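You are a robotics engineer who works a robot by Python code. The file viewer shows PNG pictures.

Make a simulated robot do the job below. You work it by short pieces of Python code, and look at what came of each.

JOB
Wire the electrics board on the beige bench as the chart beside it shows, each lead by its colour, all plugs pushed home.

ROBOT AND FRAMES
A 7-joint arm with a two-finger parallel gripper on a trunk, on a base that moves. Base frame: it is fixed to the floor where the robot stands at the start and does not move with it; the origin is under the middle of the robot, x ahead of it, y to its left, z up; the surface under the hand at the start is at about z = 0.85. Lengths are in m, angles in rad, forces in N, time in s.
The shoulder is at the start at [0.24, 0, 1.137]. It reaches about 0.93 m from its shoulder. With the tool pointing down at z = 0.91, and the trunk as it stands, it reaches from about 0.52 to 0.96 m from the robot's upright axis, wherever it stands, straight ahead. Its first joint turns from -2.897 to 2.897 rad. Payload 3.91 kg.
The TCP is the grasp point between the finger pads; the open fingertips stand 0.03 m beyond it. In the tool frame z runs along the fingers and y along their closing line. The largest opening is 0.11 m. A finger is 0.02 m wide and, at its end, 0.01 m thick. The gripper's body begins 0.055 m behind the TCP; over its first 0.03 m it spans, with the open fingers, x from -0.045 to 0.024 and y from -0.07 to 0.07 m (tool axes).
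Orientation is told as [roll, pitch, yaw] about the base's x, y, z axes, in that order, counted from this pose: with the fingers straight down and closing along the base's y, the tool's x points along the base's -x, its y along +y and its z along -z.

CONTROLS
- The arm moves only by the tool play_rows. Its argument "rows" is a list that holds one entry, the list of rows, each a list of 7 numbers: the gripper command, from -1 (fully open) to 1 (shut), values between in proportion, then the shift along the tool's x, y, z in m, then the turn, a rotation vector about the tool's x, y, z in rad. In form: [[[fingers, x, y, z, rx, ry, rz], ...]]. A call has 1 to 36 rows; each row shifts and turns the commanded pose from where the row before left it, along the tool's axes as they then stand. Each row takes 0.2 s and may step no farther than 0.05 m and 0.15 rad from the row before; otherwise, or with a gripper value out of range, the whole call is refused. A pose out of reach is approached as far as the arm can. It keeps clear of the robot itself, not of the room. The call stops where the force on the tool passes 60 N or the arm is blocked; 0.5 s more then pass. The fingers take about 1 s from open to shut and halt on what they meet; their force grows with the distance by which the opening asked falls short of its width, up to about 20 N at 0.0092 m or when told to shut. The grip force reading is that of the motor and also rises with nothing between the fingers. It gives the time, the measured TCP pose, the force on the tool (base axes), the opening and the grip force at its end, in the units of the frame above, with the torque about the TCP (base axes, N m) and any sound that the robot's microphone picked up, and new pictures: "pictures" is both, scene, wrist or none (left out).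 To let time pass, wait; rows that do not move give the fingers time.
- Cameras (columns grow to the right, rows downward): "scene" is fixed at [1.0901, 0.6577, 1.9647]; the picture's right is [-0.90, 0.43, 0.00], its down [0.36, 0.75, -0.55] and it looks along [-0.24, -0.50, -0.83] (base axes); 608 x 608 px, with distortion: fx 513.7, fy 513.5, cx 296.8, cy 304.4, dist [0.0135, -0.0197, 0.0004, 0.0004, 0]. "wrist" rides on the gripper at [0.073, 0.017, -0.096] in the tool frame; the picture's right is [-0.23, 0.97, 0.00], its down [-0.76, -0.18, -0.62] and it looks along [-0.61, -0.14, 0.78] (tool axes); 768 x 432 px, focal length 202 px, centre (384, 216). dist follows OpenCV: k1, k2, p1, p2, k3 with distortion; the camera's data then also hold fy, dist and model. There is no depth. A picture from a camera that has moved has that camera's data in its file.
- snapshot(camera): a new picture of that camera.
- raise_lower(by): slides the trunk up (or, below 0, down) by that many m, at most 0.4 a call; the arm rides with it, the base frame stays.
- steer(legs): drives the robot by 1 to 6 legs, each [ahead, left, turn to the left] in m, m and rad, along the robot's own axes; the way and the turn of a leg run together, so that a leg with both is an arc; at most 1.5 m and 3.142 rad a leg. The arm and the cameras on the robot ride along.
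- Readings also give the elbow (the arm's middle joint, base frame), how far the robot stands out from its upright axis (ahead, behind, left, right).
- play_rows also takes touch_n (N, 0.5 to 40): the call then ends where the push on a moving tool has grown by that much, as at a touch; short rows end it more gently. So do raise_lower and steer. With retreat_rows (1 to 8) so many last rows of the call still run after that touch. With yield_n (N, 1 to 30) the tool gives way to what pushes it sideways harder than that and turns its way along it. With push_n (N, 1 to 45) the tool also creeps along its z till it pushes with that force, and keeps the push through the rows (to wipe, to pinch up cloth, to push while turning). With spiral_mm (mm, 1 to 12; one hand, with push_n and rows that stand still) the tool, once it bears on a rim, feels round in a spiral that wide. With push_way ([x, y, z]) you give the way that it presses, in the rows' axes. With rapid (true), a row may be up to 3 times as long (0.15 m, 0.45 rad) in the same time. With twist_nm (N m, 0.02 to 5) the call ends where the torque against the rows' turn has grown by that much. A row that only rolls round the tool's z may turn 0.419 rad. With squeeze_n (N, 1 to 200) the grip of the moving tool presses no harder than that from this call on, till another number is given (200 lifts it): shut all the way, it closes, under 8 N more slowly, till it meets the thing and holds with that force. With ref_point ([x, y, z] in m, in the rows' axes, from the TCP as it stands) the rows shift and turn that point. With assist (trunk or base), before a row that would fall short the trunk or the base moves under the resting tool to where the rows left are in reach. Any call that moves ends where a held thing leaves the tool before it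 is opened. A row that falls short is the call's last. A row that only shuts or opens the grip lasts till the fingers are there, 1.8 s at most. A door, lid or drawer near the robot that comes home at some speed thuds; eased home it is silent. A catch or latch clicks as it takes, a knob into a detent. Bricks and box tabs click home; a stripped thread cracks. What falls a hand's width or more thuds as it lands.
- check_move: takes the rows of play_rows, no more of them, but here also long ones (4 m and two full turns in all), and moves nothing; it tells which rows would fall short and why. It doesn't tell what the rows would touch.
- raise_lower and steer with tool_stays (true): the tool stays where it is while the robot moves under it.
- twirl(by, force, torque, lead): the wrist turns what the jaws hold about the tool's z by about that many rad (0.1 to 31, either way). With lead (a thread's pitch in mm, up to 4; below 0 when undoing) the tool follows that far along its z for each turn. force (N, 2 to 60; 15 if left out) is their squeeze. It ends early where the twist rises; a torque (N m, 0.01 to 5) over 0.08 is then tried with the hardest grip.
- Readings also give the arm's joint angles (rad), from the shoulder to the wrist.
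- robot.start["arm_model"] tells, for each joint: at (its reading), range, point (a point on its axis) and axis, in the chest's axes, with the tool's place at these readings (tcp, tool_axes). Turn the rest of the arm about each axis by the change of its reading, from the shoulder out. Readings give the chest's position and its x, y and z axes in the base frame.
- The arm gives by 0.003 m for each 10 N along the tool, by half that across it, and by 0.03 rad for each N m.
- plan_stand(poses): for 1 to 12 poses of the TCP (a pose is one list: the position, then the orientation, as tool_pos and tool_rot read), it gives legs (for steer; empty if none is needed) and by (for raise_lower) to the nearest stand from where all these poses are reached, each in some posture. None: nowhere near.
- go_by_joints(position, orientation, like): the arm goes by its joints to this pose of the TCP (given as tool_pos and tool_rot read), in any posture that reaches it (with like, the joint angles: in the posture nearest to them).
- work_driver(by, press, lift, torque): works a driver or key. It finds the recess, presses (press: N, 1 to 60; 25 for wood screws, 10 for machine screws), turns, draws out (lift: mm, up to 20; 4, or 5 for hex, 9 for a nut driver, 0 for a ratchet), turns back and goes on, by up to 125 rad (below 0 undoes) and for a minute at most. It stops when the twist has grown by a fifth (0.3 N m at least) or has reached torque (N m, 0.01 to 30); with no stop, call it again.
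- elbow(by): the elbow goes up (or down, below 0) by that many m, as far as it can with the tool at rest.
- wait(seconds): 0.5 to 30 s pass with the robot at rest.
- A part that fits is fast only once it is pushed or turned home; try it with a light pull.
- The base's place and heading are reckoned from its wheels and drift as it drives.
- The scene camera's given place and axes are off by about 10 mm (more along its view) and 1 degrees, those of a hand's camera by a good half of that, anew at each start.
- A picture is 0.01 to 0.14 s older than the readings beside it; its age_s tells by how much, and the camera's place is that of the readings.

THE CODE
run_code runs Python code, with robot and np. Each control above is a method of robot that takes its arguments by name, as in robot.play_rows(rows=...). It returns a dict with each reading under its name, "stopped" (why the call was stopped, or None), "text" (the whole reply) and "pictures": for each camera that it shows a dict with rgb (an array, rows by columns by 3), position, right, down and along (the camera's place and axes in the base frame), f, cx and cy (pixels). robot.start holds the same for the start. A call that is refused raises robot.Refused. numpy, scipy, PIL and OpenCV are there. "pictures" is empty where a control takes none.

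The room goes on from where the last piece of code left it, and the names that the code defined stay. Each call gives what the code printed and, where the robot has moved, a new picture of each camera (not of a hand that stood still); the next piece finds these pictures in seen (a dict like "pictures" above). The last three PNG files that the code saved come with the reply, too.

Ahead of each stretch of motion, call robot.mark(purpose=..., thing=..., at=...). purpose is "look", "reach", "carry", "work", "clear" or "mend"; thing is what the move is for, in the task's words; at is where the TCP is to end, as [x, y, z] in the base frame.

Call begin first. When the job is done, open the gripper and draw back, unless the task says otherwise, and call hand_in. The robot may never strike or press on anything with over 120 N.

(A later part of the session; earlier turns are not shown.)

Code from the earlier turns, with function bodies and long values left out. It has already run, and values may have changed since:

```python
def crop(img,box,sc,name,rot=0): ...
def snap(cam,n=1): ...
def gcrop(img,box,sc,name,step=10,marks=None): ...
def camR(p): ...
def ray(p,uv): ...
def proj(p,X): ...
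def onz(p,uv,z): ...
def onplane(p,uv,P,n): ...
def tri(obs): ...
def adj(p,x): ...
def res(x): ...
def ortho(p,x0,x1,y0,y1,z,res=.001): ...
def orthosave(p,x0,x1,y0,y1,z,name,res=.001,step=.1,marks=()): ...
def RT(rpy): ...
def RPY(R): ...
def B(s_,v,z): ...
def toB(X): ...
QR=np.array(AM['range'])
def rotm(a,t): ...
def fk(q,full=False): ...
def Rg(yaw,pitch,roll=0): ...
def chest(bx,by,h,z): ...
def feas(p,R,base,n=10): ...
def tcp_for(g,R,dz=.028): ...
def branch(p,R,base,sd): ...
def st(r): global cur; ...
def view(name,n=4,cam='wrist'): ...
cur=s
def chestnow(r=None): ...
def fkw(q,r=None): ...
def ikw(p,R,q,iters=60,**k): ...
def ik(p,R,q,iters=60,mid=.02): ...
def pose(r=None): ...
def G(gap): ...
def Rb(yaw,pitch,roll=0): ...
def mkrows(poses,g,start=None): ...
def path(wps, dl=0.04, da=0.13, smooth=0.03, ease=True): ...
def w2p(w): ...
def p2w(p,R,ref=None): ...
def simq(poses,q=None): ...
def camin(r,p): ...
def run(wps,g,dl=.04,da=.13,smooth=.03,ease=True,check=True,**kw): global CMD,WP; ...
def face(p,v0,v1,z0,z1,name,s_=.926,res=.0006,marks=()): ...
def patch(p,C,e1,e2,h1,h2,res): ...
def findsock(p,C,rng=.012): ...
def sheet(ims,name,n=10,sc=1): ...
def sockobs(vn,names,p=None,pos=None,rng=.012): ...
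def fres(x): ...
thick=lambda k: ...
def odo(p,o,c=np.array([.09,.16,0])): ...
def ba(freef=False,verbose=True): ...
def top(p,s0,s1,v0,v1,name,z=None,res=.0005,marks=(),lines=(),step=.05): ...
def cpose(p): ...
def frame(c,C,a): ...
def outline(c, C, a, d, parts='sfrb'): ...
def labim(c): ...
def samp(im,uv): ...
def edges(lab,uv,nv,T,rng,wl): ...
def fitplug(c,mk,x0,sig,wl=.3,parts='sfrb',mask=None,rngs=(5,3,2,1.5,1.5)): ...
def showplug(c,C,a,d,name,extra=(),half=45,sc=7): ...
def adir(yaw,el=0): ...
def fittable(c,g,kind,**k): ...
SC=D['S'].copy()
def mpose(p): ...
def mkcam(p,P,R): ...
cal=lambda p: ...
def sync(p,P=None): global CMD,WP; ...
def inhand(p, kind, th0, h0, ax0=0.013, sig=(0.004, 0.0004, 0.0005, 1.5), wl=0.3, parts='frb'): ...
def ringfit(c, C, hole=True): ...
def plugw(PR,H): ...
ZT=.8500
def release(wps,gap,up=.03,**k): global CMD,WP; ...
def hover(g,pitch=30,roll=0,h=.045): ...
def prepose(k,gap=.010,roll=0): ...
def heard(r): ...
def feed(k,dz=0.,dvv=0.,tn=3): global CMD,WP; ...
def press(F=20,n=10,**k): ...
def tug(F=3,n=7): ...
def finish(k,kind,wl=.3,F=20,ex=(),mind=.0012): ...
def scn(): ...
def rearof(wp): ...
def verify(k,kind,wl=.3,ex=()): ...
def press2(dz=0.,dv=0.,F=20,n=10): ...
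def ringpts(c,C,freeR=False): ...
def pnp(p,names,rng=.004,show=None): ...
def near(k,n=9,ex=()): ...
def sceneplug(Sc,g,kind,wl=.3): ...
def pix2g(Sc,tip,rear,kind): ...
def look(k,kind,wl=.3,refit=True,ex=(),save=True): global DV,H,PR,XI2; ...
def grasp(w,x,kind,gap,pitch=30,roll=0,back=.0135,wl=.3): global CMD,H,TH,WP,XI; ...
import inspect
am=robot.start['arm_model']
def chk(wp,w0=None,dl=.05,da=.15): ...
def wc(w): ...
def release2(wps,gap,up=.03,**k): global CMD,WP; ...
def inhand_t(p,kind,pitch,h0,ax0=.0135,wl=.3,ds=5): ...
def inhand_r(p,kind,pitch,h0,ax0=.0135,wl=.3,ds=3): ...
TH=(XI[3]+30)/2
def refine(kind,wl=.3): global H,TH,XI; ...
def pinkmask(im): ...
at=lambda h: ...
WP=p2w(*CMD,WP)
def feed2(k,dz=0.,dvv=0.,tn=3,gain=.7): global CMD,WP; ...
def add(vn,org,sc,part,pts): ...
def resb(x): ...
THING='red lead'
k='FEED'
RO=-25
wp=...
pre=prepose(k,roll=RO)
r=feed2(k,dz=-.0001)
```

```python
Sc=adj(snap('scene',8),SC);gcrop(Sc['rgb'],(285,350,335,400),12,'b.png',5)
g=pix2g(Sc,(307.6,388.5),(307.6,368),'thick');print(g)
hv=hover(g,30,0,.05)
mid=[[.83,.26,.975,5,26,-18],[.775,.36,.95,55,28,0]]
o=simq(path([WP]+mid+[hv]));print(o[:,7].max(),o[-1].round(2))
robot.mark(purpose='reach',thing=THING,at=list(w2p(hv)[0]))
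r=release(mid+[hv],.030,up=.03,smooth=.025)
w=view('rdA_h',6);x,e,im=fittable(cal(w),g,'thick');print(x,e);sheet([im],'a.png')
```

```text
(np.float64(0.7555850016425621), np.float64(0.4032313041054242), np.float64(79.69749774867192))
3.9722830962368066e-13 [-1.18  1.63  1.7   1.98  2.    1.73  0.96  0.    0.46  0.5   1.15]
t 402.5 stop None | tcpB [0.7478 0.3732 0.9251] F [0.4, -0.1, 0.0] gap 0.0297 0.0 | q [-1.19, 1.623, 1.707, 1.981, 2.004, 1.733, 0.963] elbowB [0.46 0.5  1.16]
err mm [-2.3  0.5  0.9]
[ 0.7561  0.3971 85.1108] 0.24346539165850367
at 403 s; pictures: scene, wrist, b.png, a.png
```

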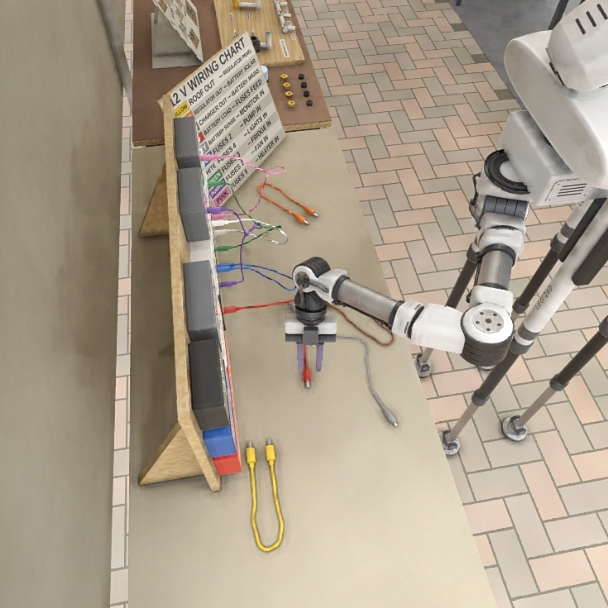

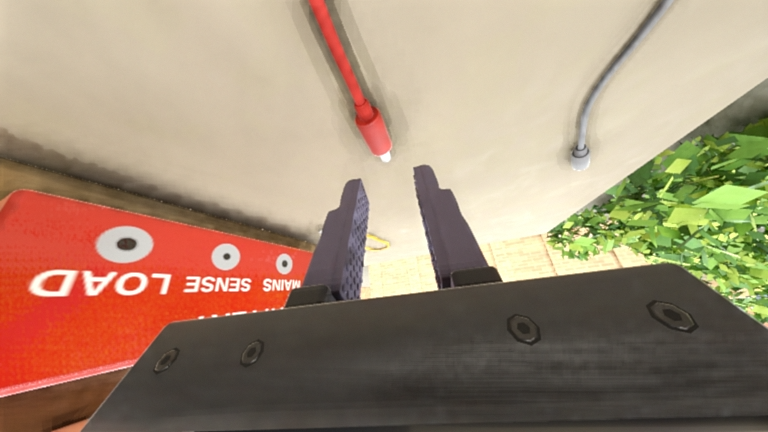

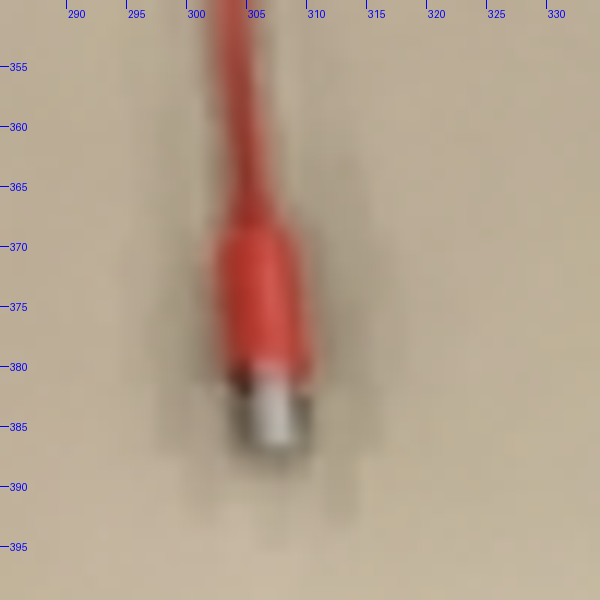

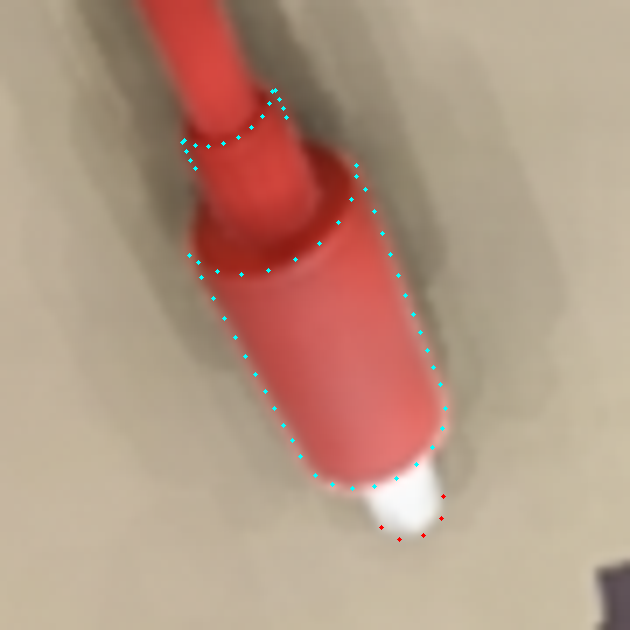

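```python
w=grasp(w,x,'thick',.030,pitch=30,back=.014)
refine('thick')
k='LOAD';RO=8;pre=prepose(k,roll=RO);print(pre)
wp=[[.765,.385,ZT+.04,75,30,0],[.81,.37,.915,35,TH,4],[.845,pre[1]+.003,pre[2],5,TH,RO],[.862,pre[1],pre[2],0,TH,RO]]
o=simq(path([WP]+wp+[pre]));print(o[:,7].max(),o[:,6].max())
robot.mark(purpose='carry',thing=THING,at=list(w2p(pre)[0]))
r=run(wp,1,dl=.025,da=.13,smooth=.015)
w=look(k,'thick');pre=prepose(k,roll=RO)
if not r['stopped']:
    r=run([pre],1,dl=.012,smooth=0,touch_n=5)
    w=look(k,'thick')
```

```text
t 406.1 stop stopped in row 15: the force on the tool changed by as much as was asked; the commanded pose now lies on the row's line, as far along as the tool got | tcpB [0.7542 0.3679 0.8811] F [-0.5, 0.0, 0.6] gap 0.0297 0.1 | q [-1.14, 1.564, 1.778, 1.918, 2.049, 1.719, 0.86] elbowB [0.47 0.49 1.13]
tip height 0.0069 expected 0.0065
t 406.8 stop None | tcpB [0.7542 0.3678 0.881 ] F [-0.7, 0.3, -0.5] gap 0.0155 19.6 | q [-1.14, 1.564, 1.778, 1.918, 2.049, 1.719, 0.86] elbowB [0.47 0.49 1.13]
inhand [ 0.0158  0.0018 -0.0001 30.0242] 0.23 WP [ 0.7556  0.3822  0.8562 84.9199 30.0124 -0.279 ]
rest-fit [ 0.0158  0.0018 -0.0001 30.0329] 0.26
XI [ 0.0159  0.0018 -0.0001 30.0144] TH 30.013738564429673
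[np.float64(0.8881210577054864), np.float64(0.34487335907166666), np.float64(0.9075405205931263), 0, np.float64(30.013738564429673), 8]
5.188814586314776e-13 2.391456274917319
t 410.0 stop None | tcpB [0.8472 0.3424 0.9314] F [0.6, 0.1, 0.1] gap 0.0155 19.9 | q [-1.223, 1.691, 1.744, 1.887, 1.979, 1.061, 2.354] elbowB [0.44 0.51 1.18]
err mm [-0.8  0.9 -0.1] mrad [-5.  4.  4.]
pnp d mm [ 0.2  0.1 -0.3] mrad [-0.2 -0.1 -0.2] {'LOAD': (40, 0.1), 'SENSE': (72, 0.2), 'MAINS': (72, 0.2), 'FEED': (40, 0.3), 'SOLAR': (72, 0.1), 'F1': (50, 0.2)}
inhand change [ 2.1  0.  -0.1 -1.1] 0.43 | tip-socket mm [-34.5   0.9  -0.2] shoulder [-50.5   0.9  -0.5] axis [0.9999 0.0011 0.0151]
t 411.6 stop None | tcpB [0.8727 0.3405 0.9318] F [0.2, -1.1, -0.2] gap 0.0155 20.3 | q [-1.161, 1.686, 1.747, 1.799, 1.962, 1.054, 2.391] elbowB [0.46 0.49 1.17]
err mm [ 0.7 -1.2  0.9] mrad [ 3.  4. -5.]
pnp d mm [-0.3 -0.1  0.3] mrad [-1.5 -0.3 -0.4] {'LOAD': (27, 0.2), 'SENSE': (72, 0.2), 'MAINS': (72, 0.2), 'FEED': (40, 0.3), 'SOLAR': (72, 0.1), 'F1': (46, 0.2)}
inhand change [ 1.9  0.  -0.1 -0.3] 0.39 | tip-socket mm [-9.9 -0.9 -0.4] shoulder [-25.9  -0.8  -0.4] axis [ 1.     -0.0046  0.0007]
at 412 s; pictures: scene, wrist, a.png
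```

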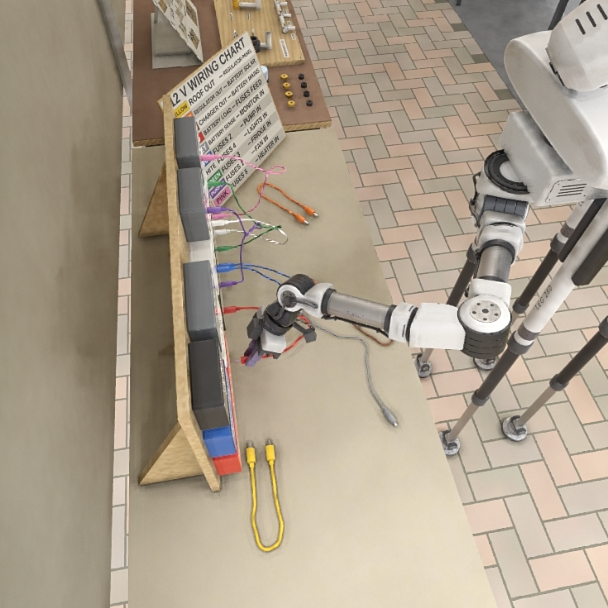

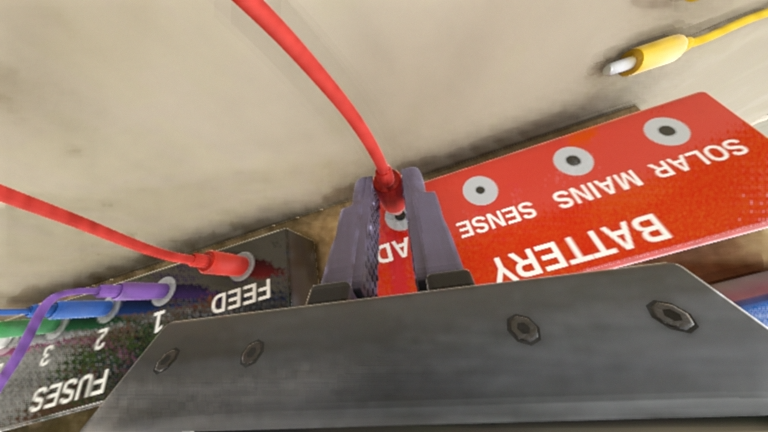

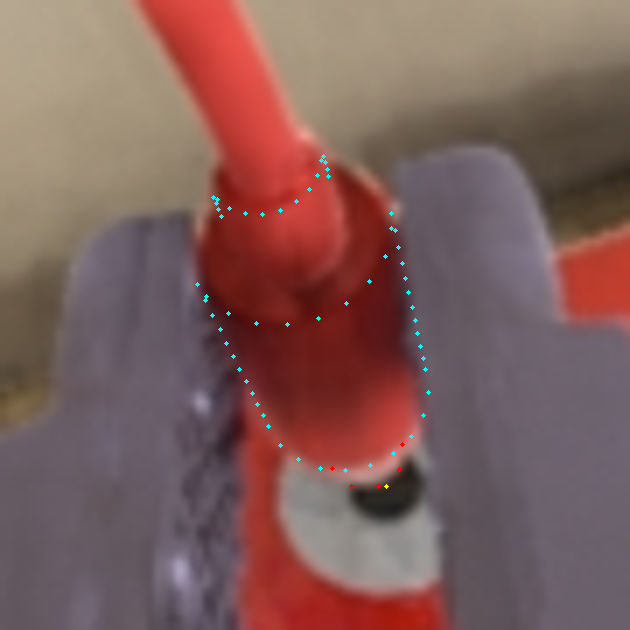

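```python
r=feed2(k,dz=.0007)
ok=finish(k,'thick',mind=.002)
```

```text
t 415.5 stop stopped in row 17: the force on the tool changed by as much as was asked; the commanded pose now lies on the row's line, as far along as the tool got | tcpB [0.887  0.3404 0.9307] F [-0.1, 0.4, 0.1] gap 0.0155 19.7 | q [-1.126, 1.681, 1.747, 1.74, 1.948, 1.049, 2.417] elbowB [0.48 0.49 1.18]
pnp d mm [0.7 0.5 0.9] mrad [-0.2 -0.2  0.4] {'LOAD': (23, 0.2), 'SENSE': (72, 0.2), 'MAINS': (72, 0.2), 'FEED': (41, 0.3), 'SOLAR': (72, 0.1), 'F1': (47, 0.2)}
inhand change [ 2.2  0.  -0.1 -0.9] 0.44 | tip-socket mm [ 6.6 -0.1  0.1] shoulder [-9.4 -0.  -0.1] axis [ 0.9999 -0.0053  0.0105]
t 417.7 stop None | tcpB [0.8996 0.3417 0.9317] F [-18.5, 4.6, 0.1] gap 0.0155 19.9 | q [-1.089, 1.679, 1.747, 1.681, 1.915, 1.056, 2.45] elbowB [0.49 0.48 1.17]
  press: F [-19.1  -0.5   0.1] heard snap []
pnp d mm [-0.1  0.8  0.3] mrad [ 0.  -0.2 -0.2] {'SENSE': (72, 0.2), 'MAINS': (72, 0.2), 'FEED': (44, 0.3), 'SOLAR': (72, 0.1), 'F1': (50, 0.2)}
inhand change [ 2.2  0.  -0.1 -0.9] 0.51 | tip-socket mm [17.2 -0.1 -0.3] shoulder [ 1.2 -0.1 -0.2] axis [ 1.     -0.0028 -0.0062]
t 419.3 stop None | tcpB [0.8988 0.3424 0.932 ] F [2.3, -2.2, -0.7] gap 0.0155 19.8 | q [-1.103, 1.679, 1.749, 1.702, 1.937, 1.042, 2.435] elbowB [0.48 0.49 1.17]
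  pull: F [ 2.8 -1.5 -0.7] heard None
pnp d mm [-0.2 -0.8 -0.4] mrad [-0.8 -0.  -1.8] {'SENSE': (72, 0.2), 'MAINS': (72, 0.2), 'FEED': (37, 0.3), 'SOLAR': (72, 0.1), 'F1': (50, 0.2)}
inhand change [ 2.1  0.  -0.1 -1.7] 0.41 | tip-socket mm [16.4 -0.1  0.3] shoulder [ 0.4  0.1 -0.1] axis [ 0.9996 -0.0086  0.0276]
LOAD HOLDS
at 419 s; pictures: scene, wrist, a.png
```

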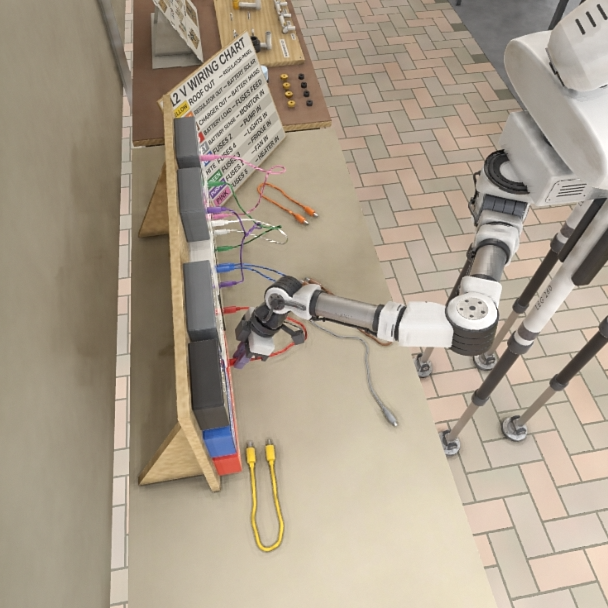

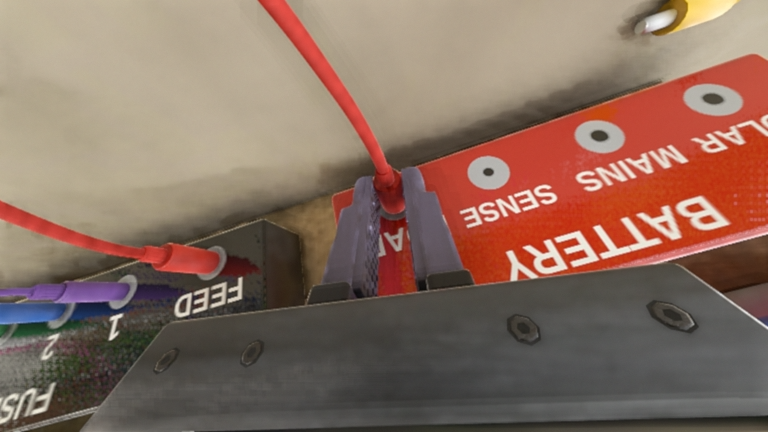

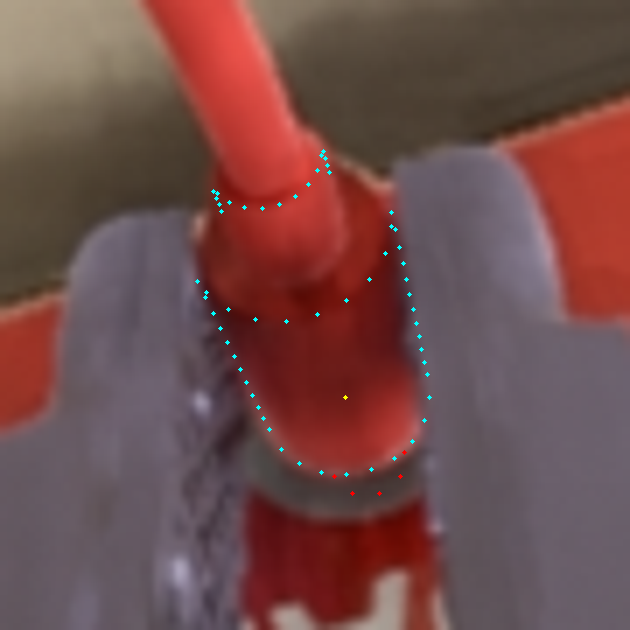

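```python
THING='grey lead'
Sc=adj(snap('scene',8),SC)
g=pix2g(Sc,(395,424.5),(384,408),'thin');print(g)
hv=hover(g,30,0,.045)
mid=[[.81,.38,.99,10,28,5],[.66,.47,.96,80,28,0]]
o=simq(path([WP]+mid+[hv]));print(o[:,7].max(),o[-1].round(2))
robot.mark(purpose='reach',thing=THING,at=list(w2p(hv)[0]))
r=release(mid+[hv],.024,up=.03,smooth=.03)
w=view('gyA_h',6);x,e,im=fittable(cal(w),g,'thin',wl=.7);print(x,e);sheet([im],'a.png')
Sc=adj(snap('scene',8),SC);top(Sc,.45,.95,0,.8,'b.png',res=.0007)
```

```text
(np.float64(0.5830160711496013), np.float64(0.5281384512636199), np.float64(108.35067760132618))
5.51634997598503e-13 [-1.62  1.75  1.79  2.15  1.89  1.68  0.72  0.    0.3   0.54  1.2 ]
t 424.0 stop None | tcpB [0.5913 0.499  0.916 ] F [-0.3, -0.2, -0.4] gap 0.0239 0.0 | q [-1.618, 1.775, 1.824, 2.15, 1.883, 1.644, 0.7] elbowB [0.31 0.53 1.2 ]
err mm [-1.5  0.2 -3.2]
[  0.5827   0.527  112.0947] 0.5330678828734778
at 424 s; pictures: scene, wrist, a.png, b.png
```

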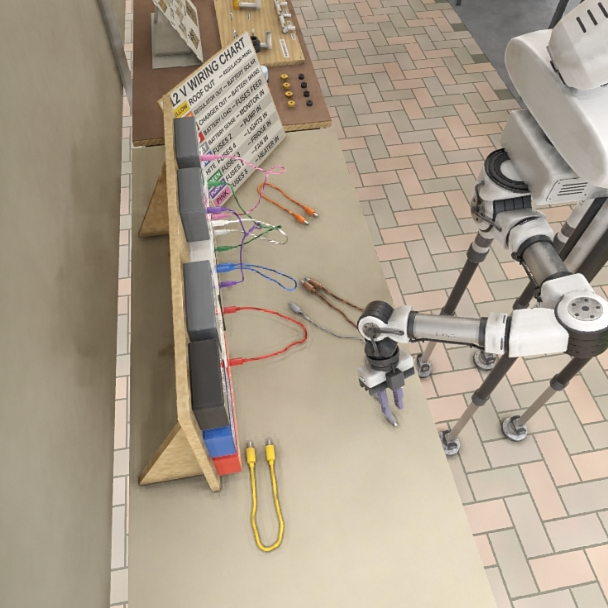

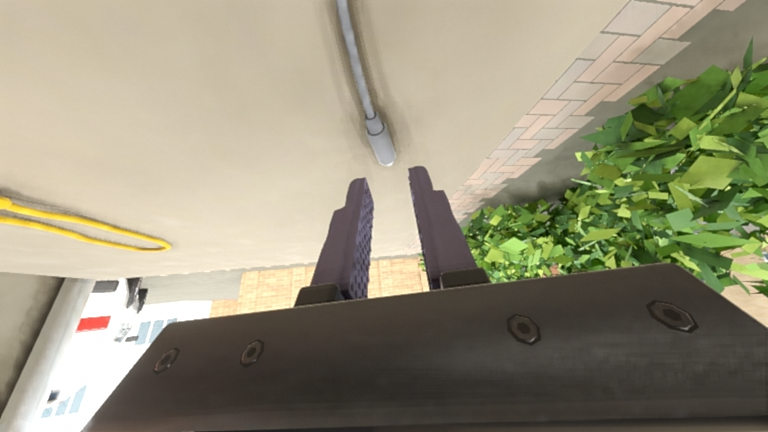

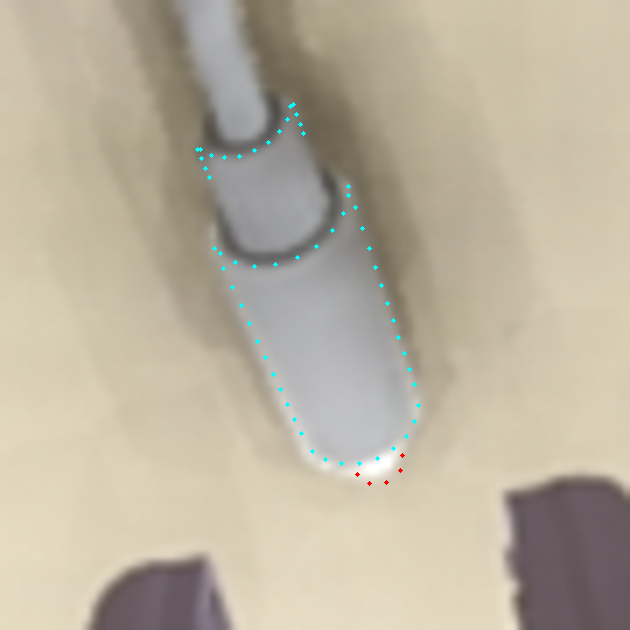

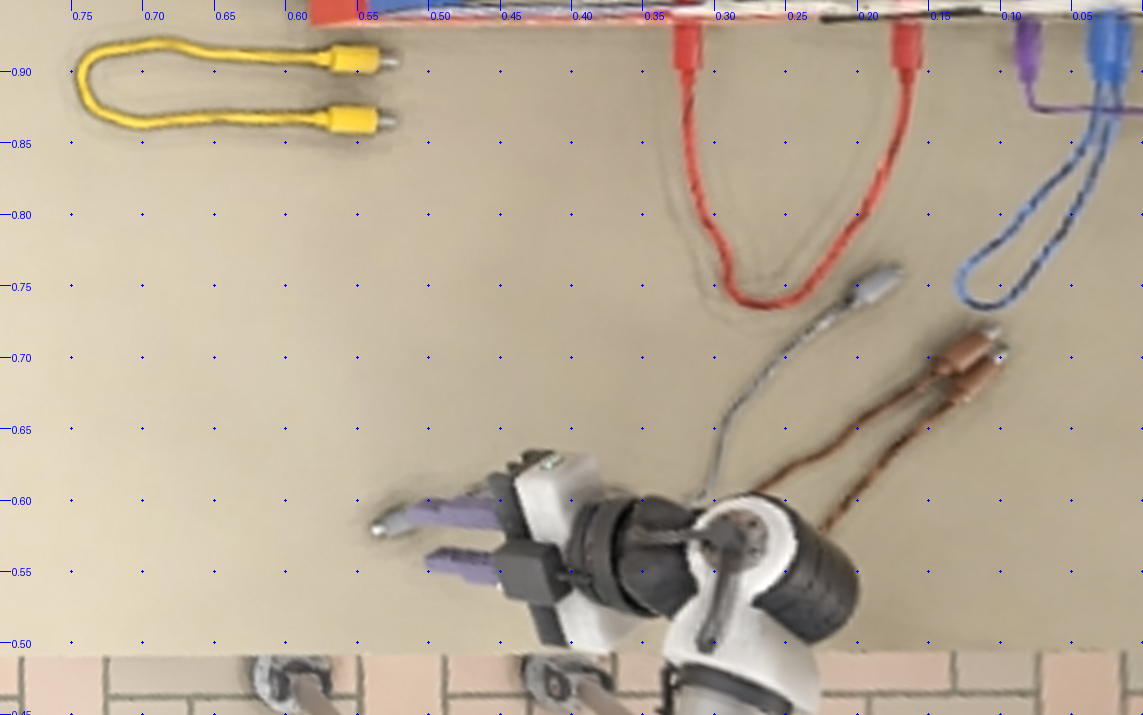

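```python
w=grasp(w,x,'thin',.024,pitch=30,wl=.7)
refine('thin',.7)
k='SENSE';RO=10;pre=prepose(k,roll=RO);print(pre)
wp=[[.605,.51,ZT+.04,100,30,0],[.71,.475,.92,50,TH,3],[.81,.425,.915,12,TH,RO],[.868,pre[1],pre[2],0,TH,RO]]
o=simq(path([WP]+wp+[pre]));print(o[:,7].max(),o[:,6].max())
robot.mark(purpose='carry',thing=THING,at=list(w2p(pre)[0]))
r=run(wp,1,dl=.028,da=.13,smooth=.015)
w=look(k,'thin',.7);pre=prepose(k,roll=RO)
if not r['stopped']:
    r=run([pre],1,dl=.012,smooth=0,touch_n=5)
    w=look(k,'thin',.7)
```

```text
t 427.8 stop stopped in row 16: the force on the tool changed by as much as was asked; the commanded pose now lies on the row's line, as far along as the tool got | tcpB [0.5927 0.5    0.8817] F [-0.5, 0.5, 0.5] gap 0.0239 0.0 | q [-1.578, 1.724, 1.899, 2.1, 1.923, 1.632, 0.634] elbowB [0.32 0.54 1.19]
tip height 0.0075 expected 0.0065
t 428.6 stop None | tcpB [0.5927 0.5    0.8817] F [-0.1, -0.1, -0.4] gap 0.0122 20.3 | q [-1.578, 1.724, 1.899, 2.1, 1.923, 1.632, 0.634] elbowB [0.32 0.54 1.19]
inhand [ 0.0144  0.0001 -0.0001 30.032 ] 0.5 WP [  0.5869   0.5139   0.8565 111.9978  30.1498   0.1164]
rest-fit [ 0.0143  0.0002 -0.0001 29.613 ] 0.51
XI [ 0.0144  0.0002 -0.0001 29.7879] TH 29.908552429707147
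[np.float64(0.895791356964872), np.float64(0.4096769361724253), np.float64(0.9091129448512553), 0, np.float64(29.908552429707147), 10]
4.1840369577858116e-13 2.5524055314219547
t 432.5 stop None | tcpB [0.8542 0.4077 0.9321] F [-0.3, 0.2, -0.6] gap 0.0122 20.3 | q [-1.262, 1.787, 1.838, 1.792, 1.885, 0.904, 2.48] elbowB [0.43 0.51 1.21]
err mm [ 0.2  2.2 -0.9] mrad [-6. -5. -2.]
pnp d mm [ 0.2 -0.6 -0.3] mrad [-0.6 -0.  -0.8] {'SENSE': (42, 0.2), 'MAINS': (72, 0.2), 'SOLAR': (72, 0.1), 'FEED': (43, 0.2)}
inhand change [-0.3 -0.  -0.  -2.4] 0.52 | tip-socket mm [-37.7   1.1   0.1] shoulder [-47.4   1.2  -0.3] axis [ 0.9988 -0.0105  0.0478]
t 434.0 stop None | tcpB [0.8813 0.4041 0.9343] F [1.1, 0.3, -0.1] gap 0.0122 19.8 | q [-1.185, 1.775, 1.843, 1.691, 1.857, 0.918, 2.519] elbowB [0.45 0.5  1.21]
err mm [-0.9 -1.6  2.3] mrad [ 2.  2. -3.]
pnp d mm [-0.3  0.6 -0.4] mrad [-0.2  0.  -0.1] {'SENSE': (25, 0.3), 'LOAD': (34, 0.2), 'MAINS': (72, 0.2), 'SOLAR': (72, 0.1), 'FEED': (45, 0.2)}
inhand change [-1.  -0.   0.2 -2.1] 0.58 | tip-socket mm [-11.6  -0.7   0.2] shoulder [-21.3  -0.6  -0.2] axis [ 0.9993 -0.0085  0.0357]
at 434 s; pictures: scene, wrist, a.png
```

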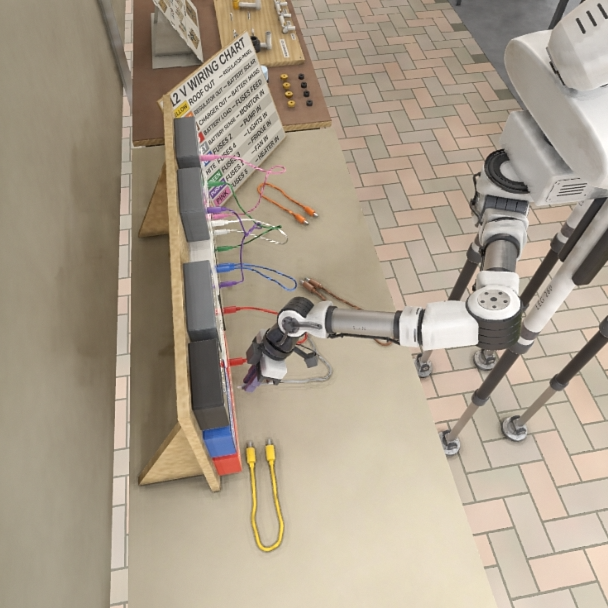

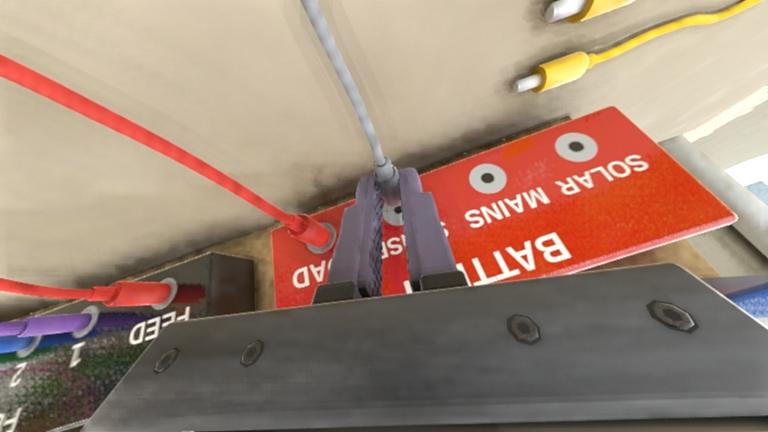

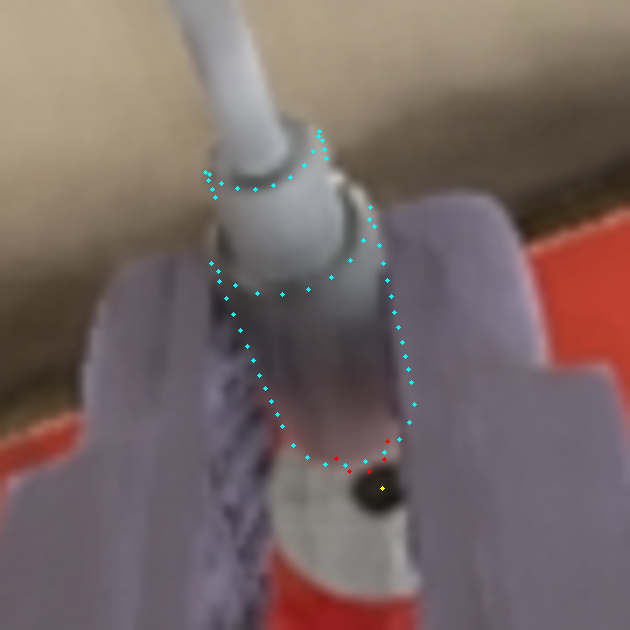

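```python
r=feed2(k,dz=-.0002)
ok=finish(k,'thin',.7,mind=.0003)
```

```text
t 436.8 stop stopped in row 12: the force on the tool changed by as much as was asked; the commanded pose now lies on the row's line, as far along as the tool got | tcpB [0.8954 0.4064 0.9337] F [-0.1, -0.6, 0.9] gap 0.0122 20.2 | q [-1.14, 1.772, 1.845, 1.625, 1.815, 0.944, 2.553] elbowB [0.47 0.49 1.2 ]
pnp d mm [-0.6 -1.   0.3] mrad [ 0.1 -0.   0.1] {'SENSE': (12, 0.2), 'LOAD': (31, 0.1), 'MAINS': (72, 0.2), 'SOLAR': (72, 0.1), 'FEED': (33, 0.2)}
inhand change [-0.4  0.  -0.1 -3.9] 0.54 | tip-socket mm [ 2.1 -0.6  1.1] shoulder [-7.6 -0.5  0.7] axis [ 0.9991 -0.0058  0.0408]
t 439.0 stop None | tcpB [0.9064 0.4055 0.9336] F [-17.0, 3.4, 0.5] gap 0.0121 19.5 | q [-1.101, 1.765, 1.845, 1.566, 1.784, 0.963, 2.588] elbowB [0.48 0.48 1.2 ]
  press: F [-17.3  -1.3   0.5] heard snap []
pnp d mm [-1.1 -0.6  0. ] mrad [ 0.5 -0.  -0.3] {'LOAD': (42, 0.2), 'MAINS': (72, 0.2), 'SOLAR': (72, 0.1), 'FEED': (22, 0.2)}
inhand change [-2.4  0.  -0.2 -5.2] 0.51 | tip-socket mm [ 9.9 -0.6  1.1] shoulder [ 0.2 -0.6  0.6] axis [ 0.999  -0.0052  0.0438]
t 440.6 stop None | tcpB [0.9033 0.404  0.9339] F [5.0, -1.0, -1.0] gap 0.0122 20.3 | q [-1.119, 1.766, 1.847, 1.592, 1.812, 0.939, 2.566] elbowB [0.47 0.48 1.2 ]
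  pull: F [ 5.1  0.4 -1. ] heard None
pnp d mm [-0.1  0.3 -0.2] mrad [ 0.2 -0.   1.3] {'LOAD': (47, 0.2), 'MAINS': (72, 0.2), 'SOLAR': (72, 0.2), 'FEED': (43, 0.2)}
inhand change [-2.9  0.  -0.  -5.7] 0.6 | tip-socket mm [ 9.1 -0.6  1.6] shoulder [-0.5 -0.4  0.8] axis [ 0.997  -0.012   0.0765]
SENSE HOLDS
at 441 s; pictures: scene, wrist, a.png
```

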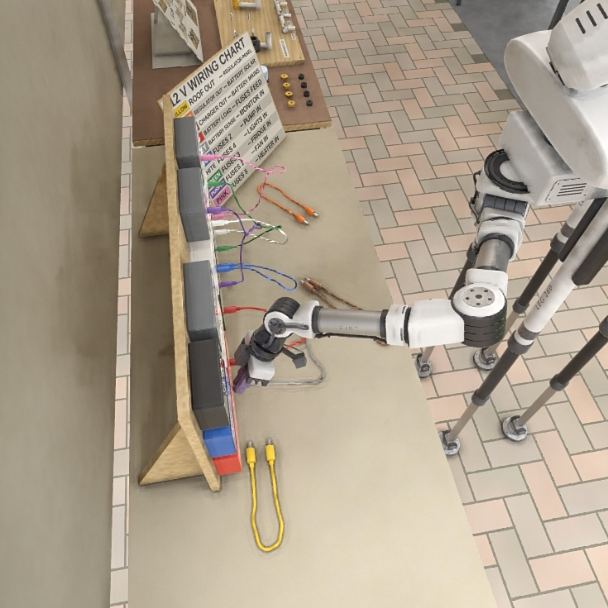

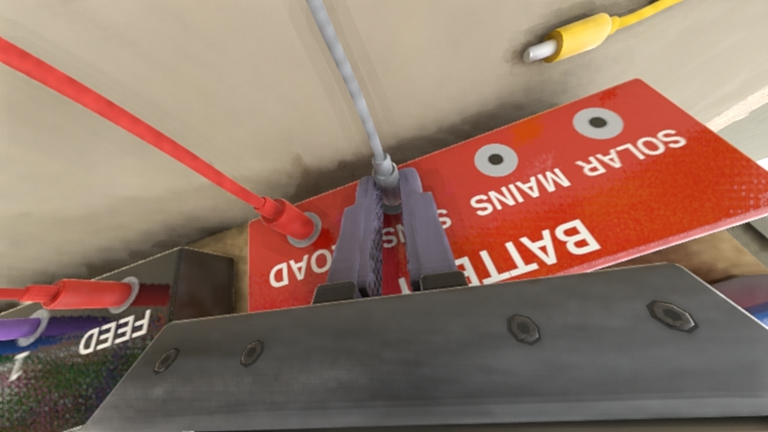

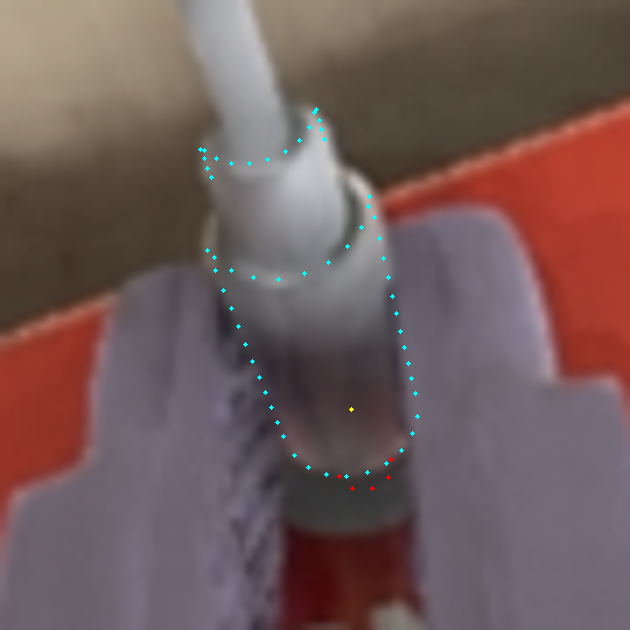

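```python
hv=[.725,.215,ZT+.085,-35,28,0]
mid=[[.82,.38,.98,0,28,8]]
o=simq(path([WP]+mid+[hv]));print(o[:,7].max(),o[-1].round(2))
robot.mark(purpose='reach',thing=THING,at=list(w2p(hv)[0]))
r=release(mid+[hv],.021,up=.03,smooth=.03)
w=view('gyB_h2',6);top(cal(w),.64,.84,.12,.34,'a.png',res=.00022,step=.01)
Sc=adj(snap('scene',8),SC);top(Sc,.55,.95,0,.55,'b.png',res=.0006)
```

```text
8.405324457769268e-13 [-1.42  1.68  1.62  2.29  1.66  0.99  2.84  0.    0.38  0.53  1.18]
t 443.9 stop None | tcpB [0.7129 0.2227 0.9612] F [0.4, 0.3, 0.5] gap 0.0212 0.1 | q [-1.412, 1.812, 1.677, 2.29, 1.604, 0.867, 2.824] elbowB [0.38 0.52 1.23]
err mm [-1.3  0.2  1.5]
at 444 s; pictures: scene, wrist, a.png, b.png
```

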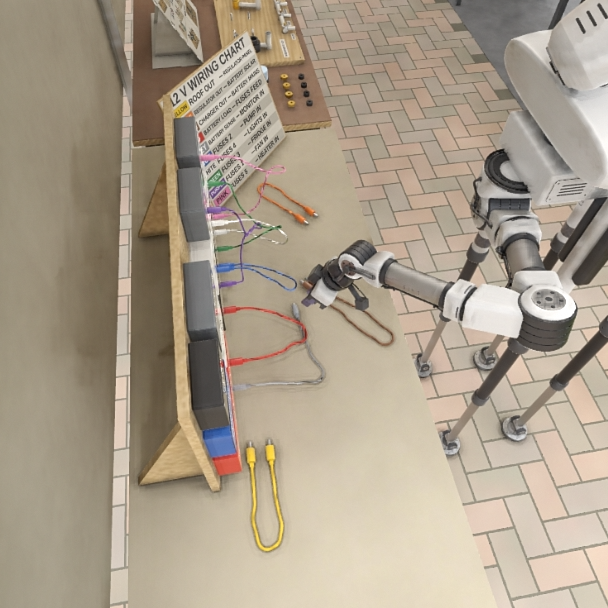

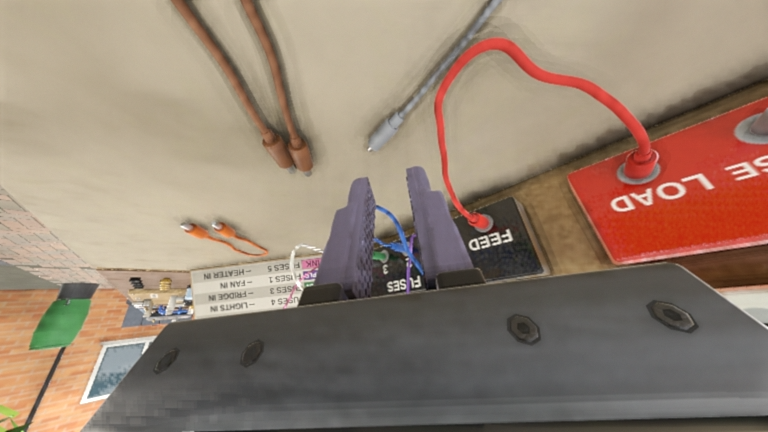

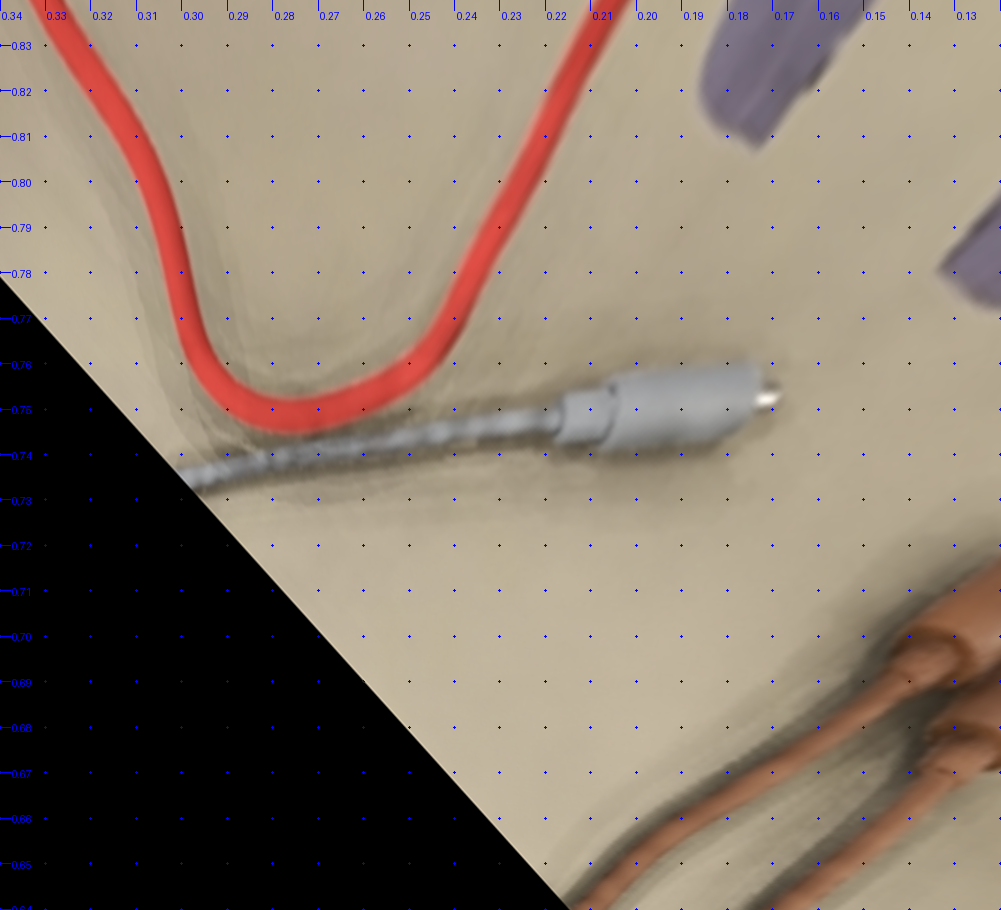

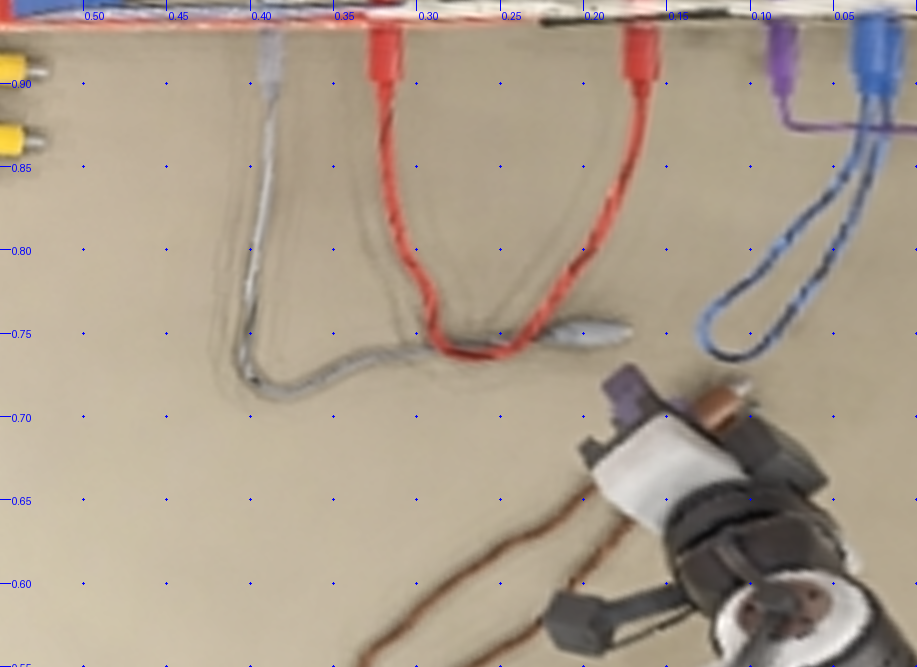

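```python
x,e,im=fittable(cal(w),(.752,.178,-84),'thin',wl=.7);print(x,e)
g=tuple(x)
q0=np.array(cur['joint angles'])
for pit in(22,30):
  for ro in(-25,0,25):
    e_=hover(g,pit,ro,.008);o=simq(path([WP,hover(g,pit,ro,.05),e_]));print(pit,ro,o[-1].round(2),o[:,7].max().round(0))
```

```text
[  0.7524   0.1776 -84.1504] 0.3067658747742028
22 -25 [ -0.82   0.38   0.06   2.54   0.68   2.01   2.69 209.99   0.55   0.15   0.89] 473.0
22 0 [ -0.88   0.48   0.08   2.57   0.68   2.01   2.86 311.36   0.57   0.17   0.92] 489.0
22 25 [ -0.93   0.59  -0.05   2.57   0.56   2.01   3.   429.14   0.59   0.18   0.95] 545.0
30 -25 [ -0.76   0.41  -0.11   2.54   0.68   2.01   2.7  210.07   0.55   0.14   0.89] 478.0
30 0 [ -0.84   0.49  -0.11   2.57   0.68   2.01   2.94 303.4    0.57   0.16   0.92] 528.0
30 25 [ -0.89   0.59  -0.26   2.57   0.41   2.01   3.   407.32   0.59   0.18   0.94] 555.0
at 444 s; pictures: none, as the robot has not moved
```

```python
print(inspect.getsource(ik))
LIM=np.array(am['range']);rng=np.random.default_rng(1)
def sols(wp,n=120):
    p,R=w2p(wp);out=[]
    for i in range(n):
        q,e=ikw(p,R,rng.uniform(LIM[:,0],LIM[:,1]),60,mid=0.)
        if e<.0005:out.append(np.r_[q,toB(fkw(q)[2][3])])
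    return np.array(out)
S_=sols(hover(g,25,0,.008),150)
S_=S_[S_[:,9]>1.0];S_=S_[np.lexsort((S_[:,9],np.sign(S_[:,5]),np.sign(S_[:,8]-.18)))];print(S_.round(2))
```

```text
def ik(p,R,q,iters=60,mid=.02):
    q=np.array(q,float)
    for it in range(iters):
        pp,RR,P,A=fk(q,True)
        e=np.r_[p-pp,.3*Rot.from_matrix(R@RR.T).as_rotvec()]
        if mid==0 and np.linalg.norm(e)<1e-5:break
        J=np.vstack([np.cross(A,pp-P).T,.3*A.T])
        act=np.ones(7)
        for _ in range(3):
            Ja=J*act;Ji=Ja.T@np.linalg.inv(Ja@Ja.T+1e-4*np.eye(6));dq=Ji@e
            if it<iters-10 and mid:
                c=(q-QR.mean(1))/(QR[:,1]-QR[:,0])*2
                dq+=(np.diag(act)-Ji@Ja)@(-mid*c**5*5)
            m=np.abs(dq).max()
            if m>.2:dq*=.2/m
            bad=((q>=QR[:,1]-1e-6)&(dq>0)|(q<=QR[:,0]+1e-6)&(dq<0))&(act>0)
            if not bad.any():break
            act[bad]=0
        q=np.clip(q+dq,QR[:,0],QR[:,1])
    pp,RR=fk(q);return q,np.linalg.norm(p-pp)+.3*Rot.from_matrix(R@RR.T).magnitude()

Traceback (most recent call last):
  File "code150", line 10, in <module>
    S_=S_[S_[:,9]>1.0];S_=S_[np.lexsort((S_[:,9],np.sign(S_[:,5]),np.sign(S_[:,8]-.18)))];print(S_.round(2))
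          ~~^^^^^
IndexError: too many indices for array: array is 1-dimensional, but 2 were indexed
at 444 s; pictures: none, as the robot has not moved
```

```python
print(QR)
wp_=hover(g,25,0,.008);p,R=w2p(wp_)
qf=q0.copy();qf[4]-=np.pi;qf[5]*=-1;qf[6]-=np.pi
print(ikw(*w2p(WP),qf,60,mid=0.))
print(ikw(p,R,qf,100,mid=0.))
ql=q0.copy();ql[6]=-2.6
print(ikw(p,R,ql,100,mid=0.))
print([round(ikw(p,R,rng.uniform(LIM[:,0],LIM[:,1]),100,mid=0.)[1],4) for i in range(10)])
```

```text
[[-2.8623  2.8623]
 [-1.1519  2.1642]
 [-2.5656  2.5656]
 [ 0.0349  2.5656]
 [-2.8623  2.8623]
 [-2.0071  2.0071]
 [-3.002   3.002 ]]
(array([-2.1013,  1.7114,  2.5656,  2.5656, -1.6043, -1.9343,  1.4009]), np.float64(0.15740357379850148))
(array([-2.0784,  1.4517,  2.5656,  2.5656, -1.4762, -2.0071,  2.1466]), np.float64(0.03362034516283473))
(array([-2.1442,  0.7731,  2.0099,  2.5656,  2.287 ,  0.4396, -1.181 ]), np.float64(0.029138880997776964))
[np.float64(0.5751), np.float64(0.2055), np.float64(0.2055), np.float64(0.4189), np.float64(0.0292), np.float64(0.0292), np.float64(0.2055), np.float64(0.3449), np.float64(0.3087), np.float64(0.6816)]
at 444 s; pictures: none, as the robot has not moved
```

```python
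pp,RR_,P_=fkw(q0);print(np.array([toB(v) for v in P_]).round(3));print(toB(pp))
_,_,P0,A0=fk(q0,True);c_,Rc=chestnow();print(np.array([toB(Rc@a) for a in A0]).round(2))
for pit,ro in((25,0),(25,-20),(25,-35),(25,20),(35,0),(15,0)):
    S_=sols(hover(g,pit,ro,.008),40);print(pit,ro,len(S_))
    if len(S_):
        S_=S_[np.argsort(-S_[:,9])];print(S_[:8].round(2))
```

```text
[[ 0.288  0.179  1.241]
 [ 0.288  0.179  1.141]
 [ 0.371  0.216  1.199]
 [ 0.568  0.27   1.351]
 [ 0.611  0.18   1.418]
 [ 0.643 -0.04   1.522]
 [ 0.643 -0.04   1.452]]
[ 0.6431 -0.0397  1.3165]
[[ 0.    0.   -1.  ]
 [ 0.41 -0.91  0.  ]
 [ 0.77  0.34  0.54]
 [ 0.63 -0.25 -0.73]
 [ 0.13 -0.9   0.42]
 [ 0.99  0.15 -0.  ]
 [-0.    0.   -1.  ]]
25 0 0
25 -20 11
[[-1.25  1.9  -2.56  2.38  0.24 -0.1  -0.12  0.58  0.25  1.33]
 [-1.25  1.9  -2.57  2.38  0.24 -0.1  -0.12  0.58  0.25  1.33]
 [-1.1   1.89 -2.37  2.38  0.08 -0.05 -0.01  0.59  0.22  1.33]
 [-0.5   1.47 -1.42  2.38 -0.68  0.52  0.38  0.61  0.04  1.21]
 [-0.45  1.37 -1.3   2.38 -0.79  0.63  0.4   0.61  0.02  1.18]
 [-2.05  1.07  2.25  2.38  1.85  0.36 -1.2   0.49  0.47  1.08]
 [-2.04  0.85  2.03  2.38  2.06  0.57 -1.26  0.49  0.45  1.01]
 [-0.41  0.81 -0.76  2.38 -1.39  1.19  0.29  0.58  0.03  1.  ]]
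25 -35 10
[[-1.86  1.31  2.57  2.14  1.39  0.35 -1.04  0.55  0.43  1.15]
 [-0.5   1.11 -1.09  2.14 -0.9   1.01  0.24  0.62  0.04  1.09]
 [-1.78  0.58  1.6   2.14  2.26  1.03 -1.33  0.52  0.37  0.94]
 [ 1.46 -1.15 -1.76  2.14  2.42  1.15 -1.31  0.52  0.34  0.91]
 [ 1.46 -1.15 -1.76  2.14  2.42  1.15 -1.31  0.52  0.34  0.91]
 [ 1.46 -1.15 -1.76  2.14  2.42  1.15 -1.31  0.52  0.34  0.91]
 [-0.81  0.44 -0.02  2.14 -2.42  1.56 -0.51  0.56  0.15  0.9 ]
 [-0.99  0.38  0.27  2.14 -2.86  1.54 -0.81  0.55  0.19  0.89]]
25 20 0
35 0 0
15 0 0
at 444 s; pictures: none, as the robot has not moved
```

```python
q0=np.array(am['at'],float);qc=np.array(cur['joint angles']);print(toB(fkw(qc)[0]),toB(cur['tool_pos']))
for pit in(22,30):
  for ro in(-25,0,25,35):
    e_=hover(g,pit,ro,.008);o=simq(path([WP,hover(g,pit,ro,.05),e_]));print(pit,ro,o[-1].round(2),o[:,7].max().round(0))
S_=sols(hover(g,27,0,.008),60);S_=S_[(S_[:,9]>1.0)&(S_[:,8]>.3)];print(S_[np.lexsort((S_[:,9],np.sign(S_[:,5])))].round(2))
```

```text
[0.7146 0.2242 0.9611] [0.7129 0.2227 0.9612]
22 -25 [ -0.91   0.99   1.16   1.96   1.48   2.01   3.   270.33   0.5    0.4    0.95] 272.0
22 0 [ -0.8    2.16   2.49   2.16   1.98   0.07   3.   142.67   0.52   0.39   1.32] 157.0
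22 25 [-1.02  2.16  2.28  2.23  2.24  0.18  3.    7.68  0.47  0.43  1.32] 39.0
22 35 [-1.21  1.96  2.13  2.3   2.54  0.4   2.97  0.    0.44  0.49  1.26] 2.0
30 -25 [ -0.93   0.9    1.06   1.97   1.48   2.01   3.   275.8    0.49   0.39   0.93] 276.0
30 0 [-0.78  2.16  2.57  1.88  2.86 -0.54  2.11 53.71  0.53  0.39  1.32] 155.0
30 25 [-1.05  2.16  2.33  2.17  2.81 -0.04  2.49  0.    0.47  0.44  1.32] 37.0
30 35 [-1.24  1.95  2.17  2.25  2.6   0.19  2.97  0.    0.43  0.49  1.26] 2.0
[[-1.22  1.51  1.72  1.91 -1.82 -1.12  0.87  0.45  0.5   1.11]
 [-1.17  1.71  1.87  1.91 -2.   -0.93  0.95  0.46  0.5   1.18]
 [-1.15  1.78  1.92  1.91 -2.08 -0.87  0.99  0.46  0.49  1.2 ]
 [-1.11  1.88  2.01  1.91 -2.21 -0.77  1.07  0.47  0.48  1.23]
 [-0.97  2.08  2.24  1.91 -2.61 -0.61  1.35  0.5   0.43  1.3 ]
 [-1.23  1.26  1.55  1.91  1.51  1.37 -2.31  0.44  0.49  1.03]
 [-1.24  1.32  1.59  1.91  1.47  1.31 -2.31  0.44  0.5   1.05]
 [-1.12  1.86  1.99  1.91  0.96  0.79 -2.09  0.47  0.48  1.23]
 [-1.05  1.97  2.11  1.91  0.77  0.69 -1.97  0.48  0.46  1.26]
 [-0.91  2.14  2.32  1.91  0.4   0.58 -1.68  0.5   0.41  1.31]
 [-0.89  2.16  2.35  1.91  0.33  0.57 -1.62  0.51  0.41  1.32]
 [-0.88  2.16  2.36  1.91  0.32  0.57 -1.61  0.51  0.41  1.32]]
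at 444 s; pictures: none, as the robot has not moved
```

```python
for pit,ro in((24,0),(24,12),(24,20),(30,12),(30,20)):
    s_=''
    for yw in(-50,-56,-62,-68,-74):
        gg=(g[0],g[1],yw);wp=[hover(gg,pit,ro,.04),hover(gg,pit,ro,.01)]
        ps=path([WP]+wp,.02,.06);t=robot.check_move(rows=[mkrows(ps[:36],G(.03))])['text'];o=simq(ps)
        s_+=' | %d %s q7 %.2f q6 %.2f'%(yw,'ok' if t.startswith('every') else 'NO',o[-1,6],o[-1,5])
    print(pit,ro,s_)
```

```text
24 0  | -50 NO q7 3.00 q6 0.74 | -56 NO q7 3.00 q6 0.32 | -62 NO q7 3.00 q6 0.28 | -68 NO q7 3.00 q6 0.23 | -74 NO q7 3.00 q6 0.17
24 12  | -50 ok q7 2.88 q6 0.87 | -56 ok q7 2.97 q6 0.65 | -62 NO q7 3.00 q6 0.32 | -68 NO q7 3.00 q6 0.27 | -74 NO q7 3.00 q6 0.21
24 20  | -50 ok q7 2.71 q6 0.92 | -56 ok q7 2.86 q6 0.83 | -62 ok q7 2.95 q6 0.67 | -68 NO q7 2.97 q6 0.41 | -74 NO q7 3.00 q6 0.24
30 12  | -50 ok q7 2.89 q6 0.75 | -56 ok q7 2.96 q6 0.49 | -62 NO q7 3.00 q6 0.17 | -68 NO q7 3.00 q6 0.11 | -74 NO q7 3.00 q6 0.04
30 20  | -50 ok q7 2.72 q6 0.81 | -56 ok q7 2.87 q6 0.70 | -62 ok q7 2.94 q6 0.50 | -68 NO q7 2.94 q6 0.26 | -74 NO q7 3.00 q6 0.08
at 444 s; pictures: scene, wrist
```

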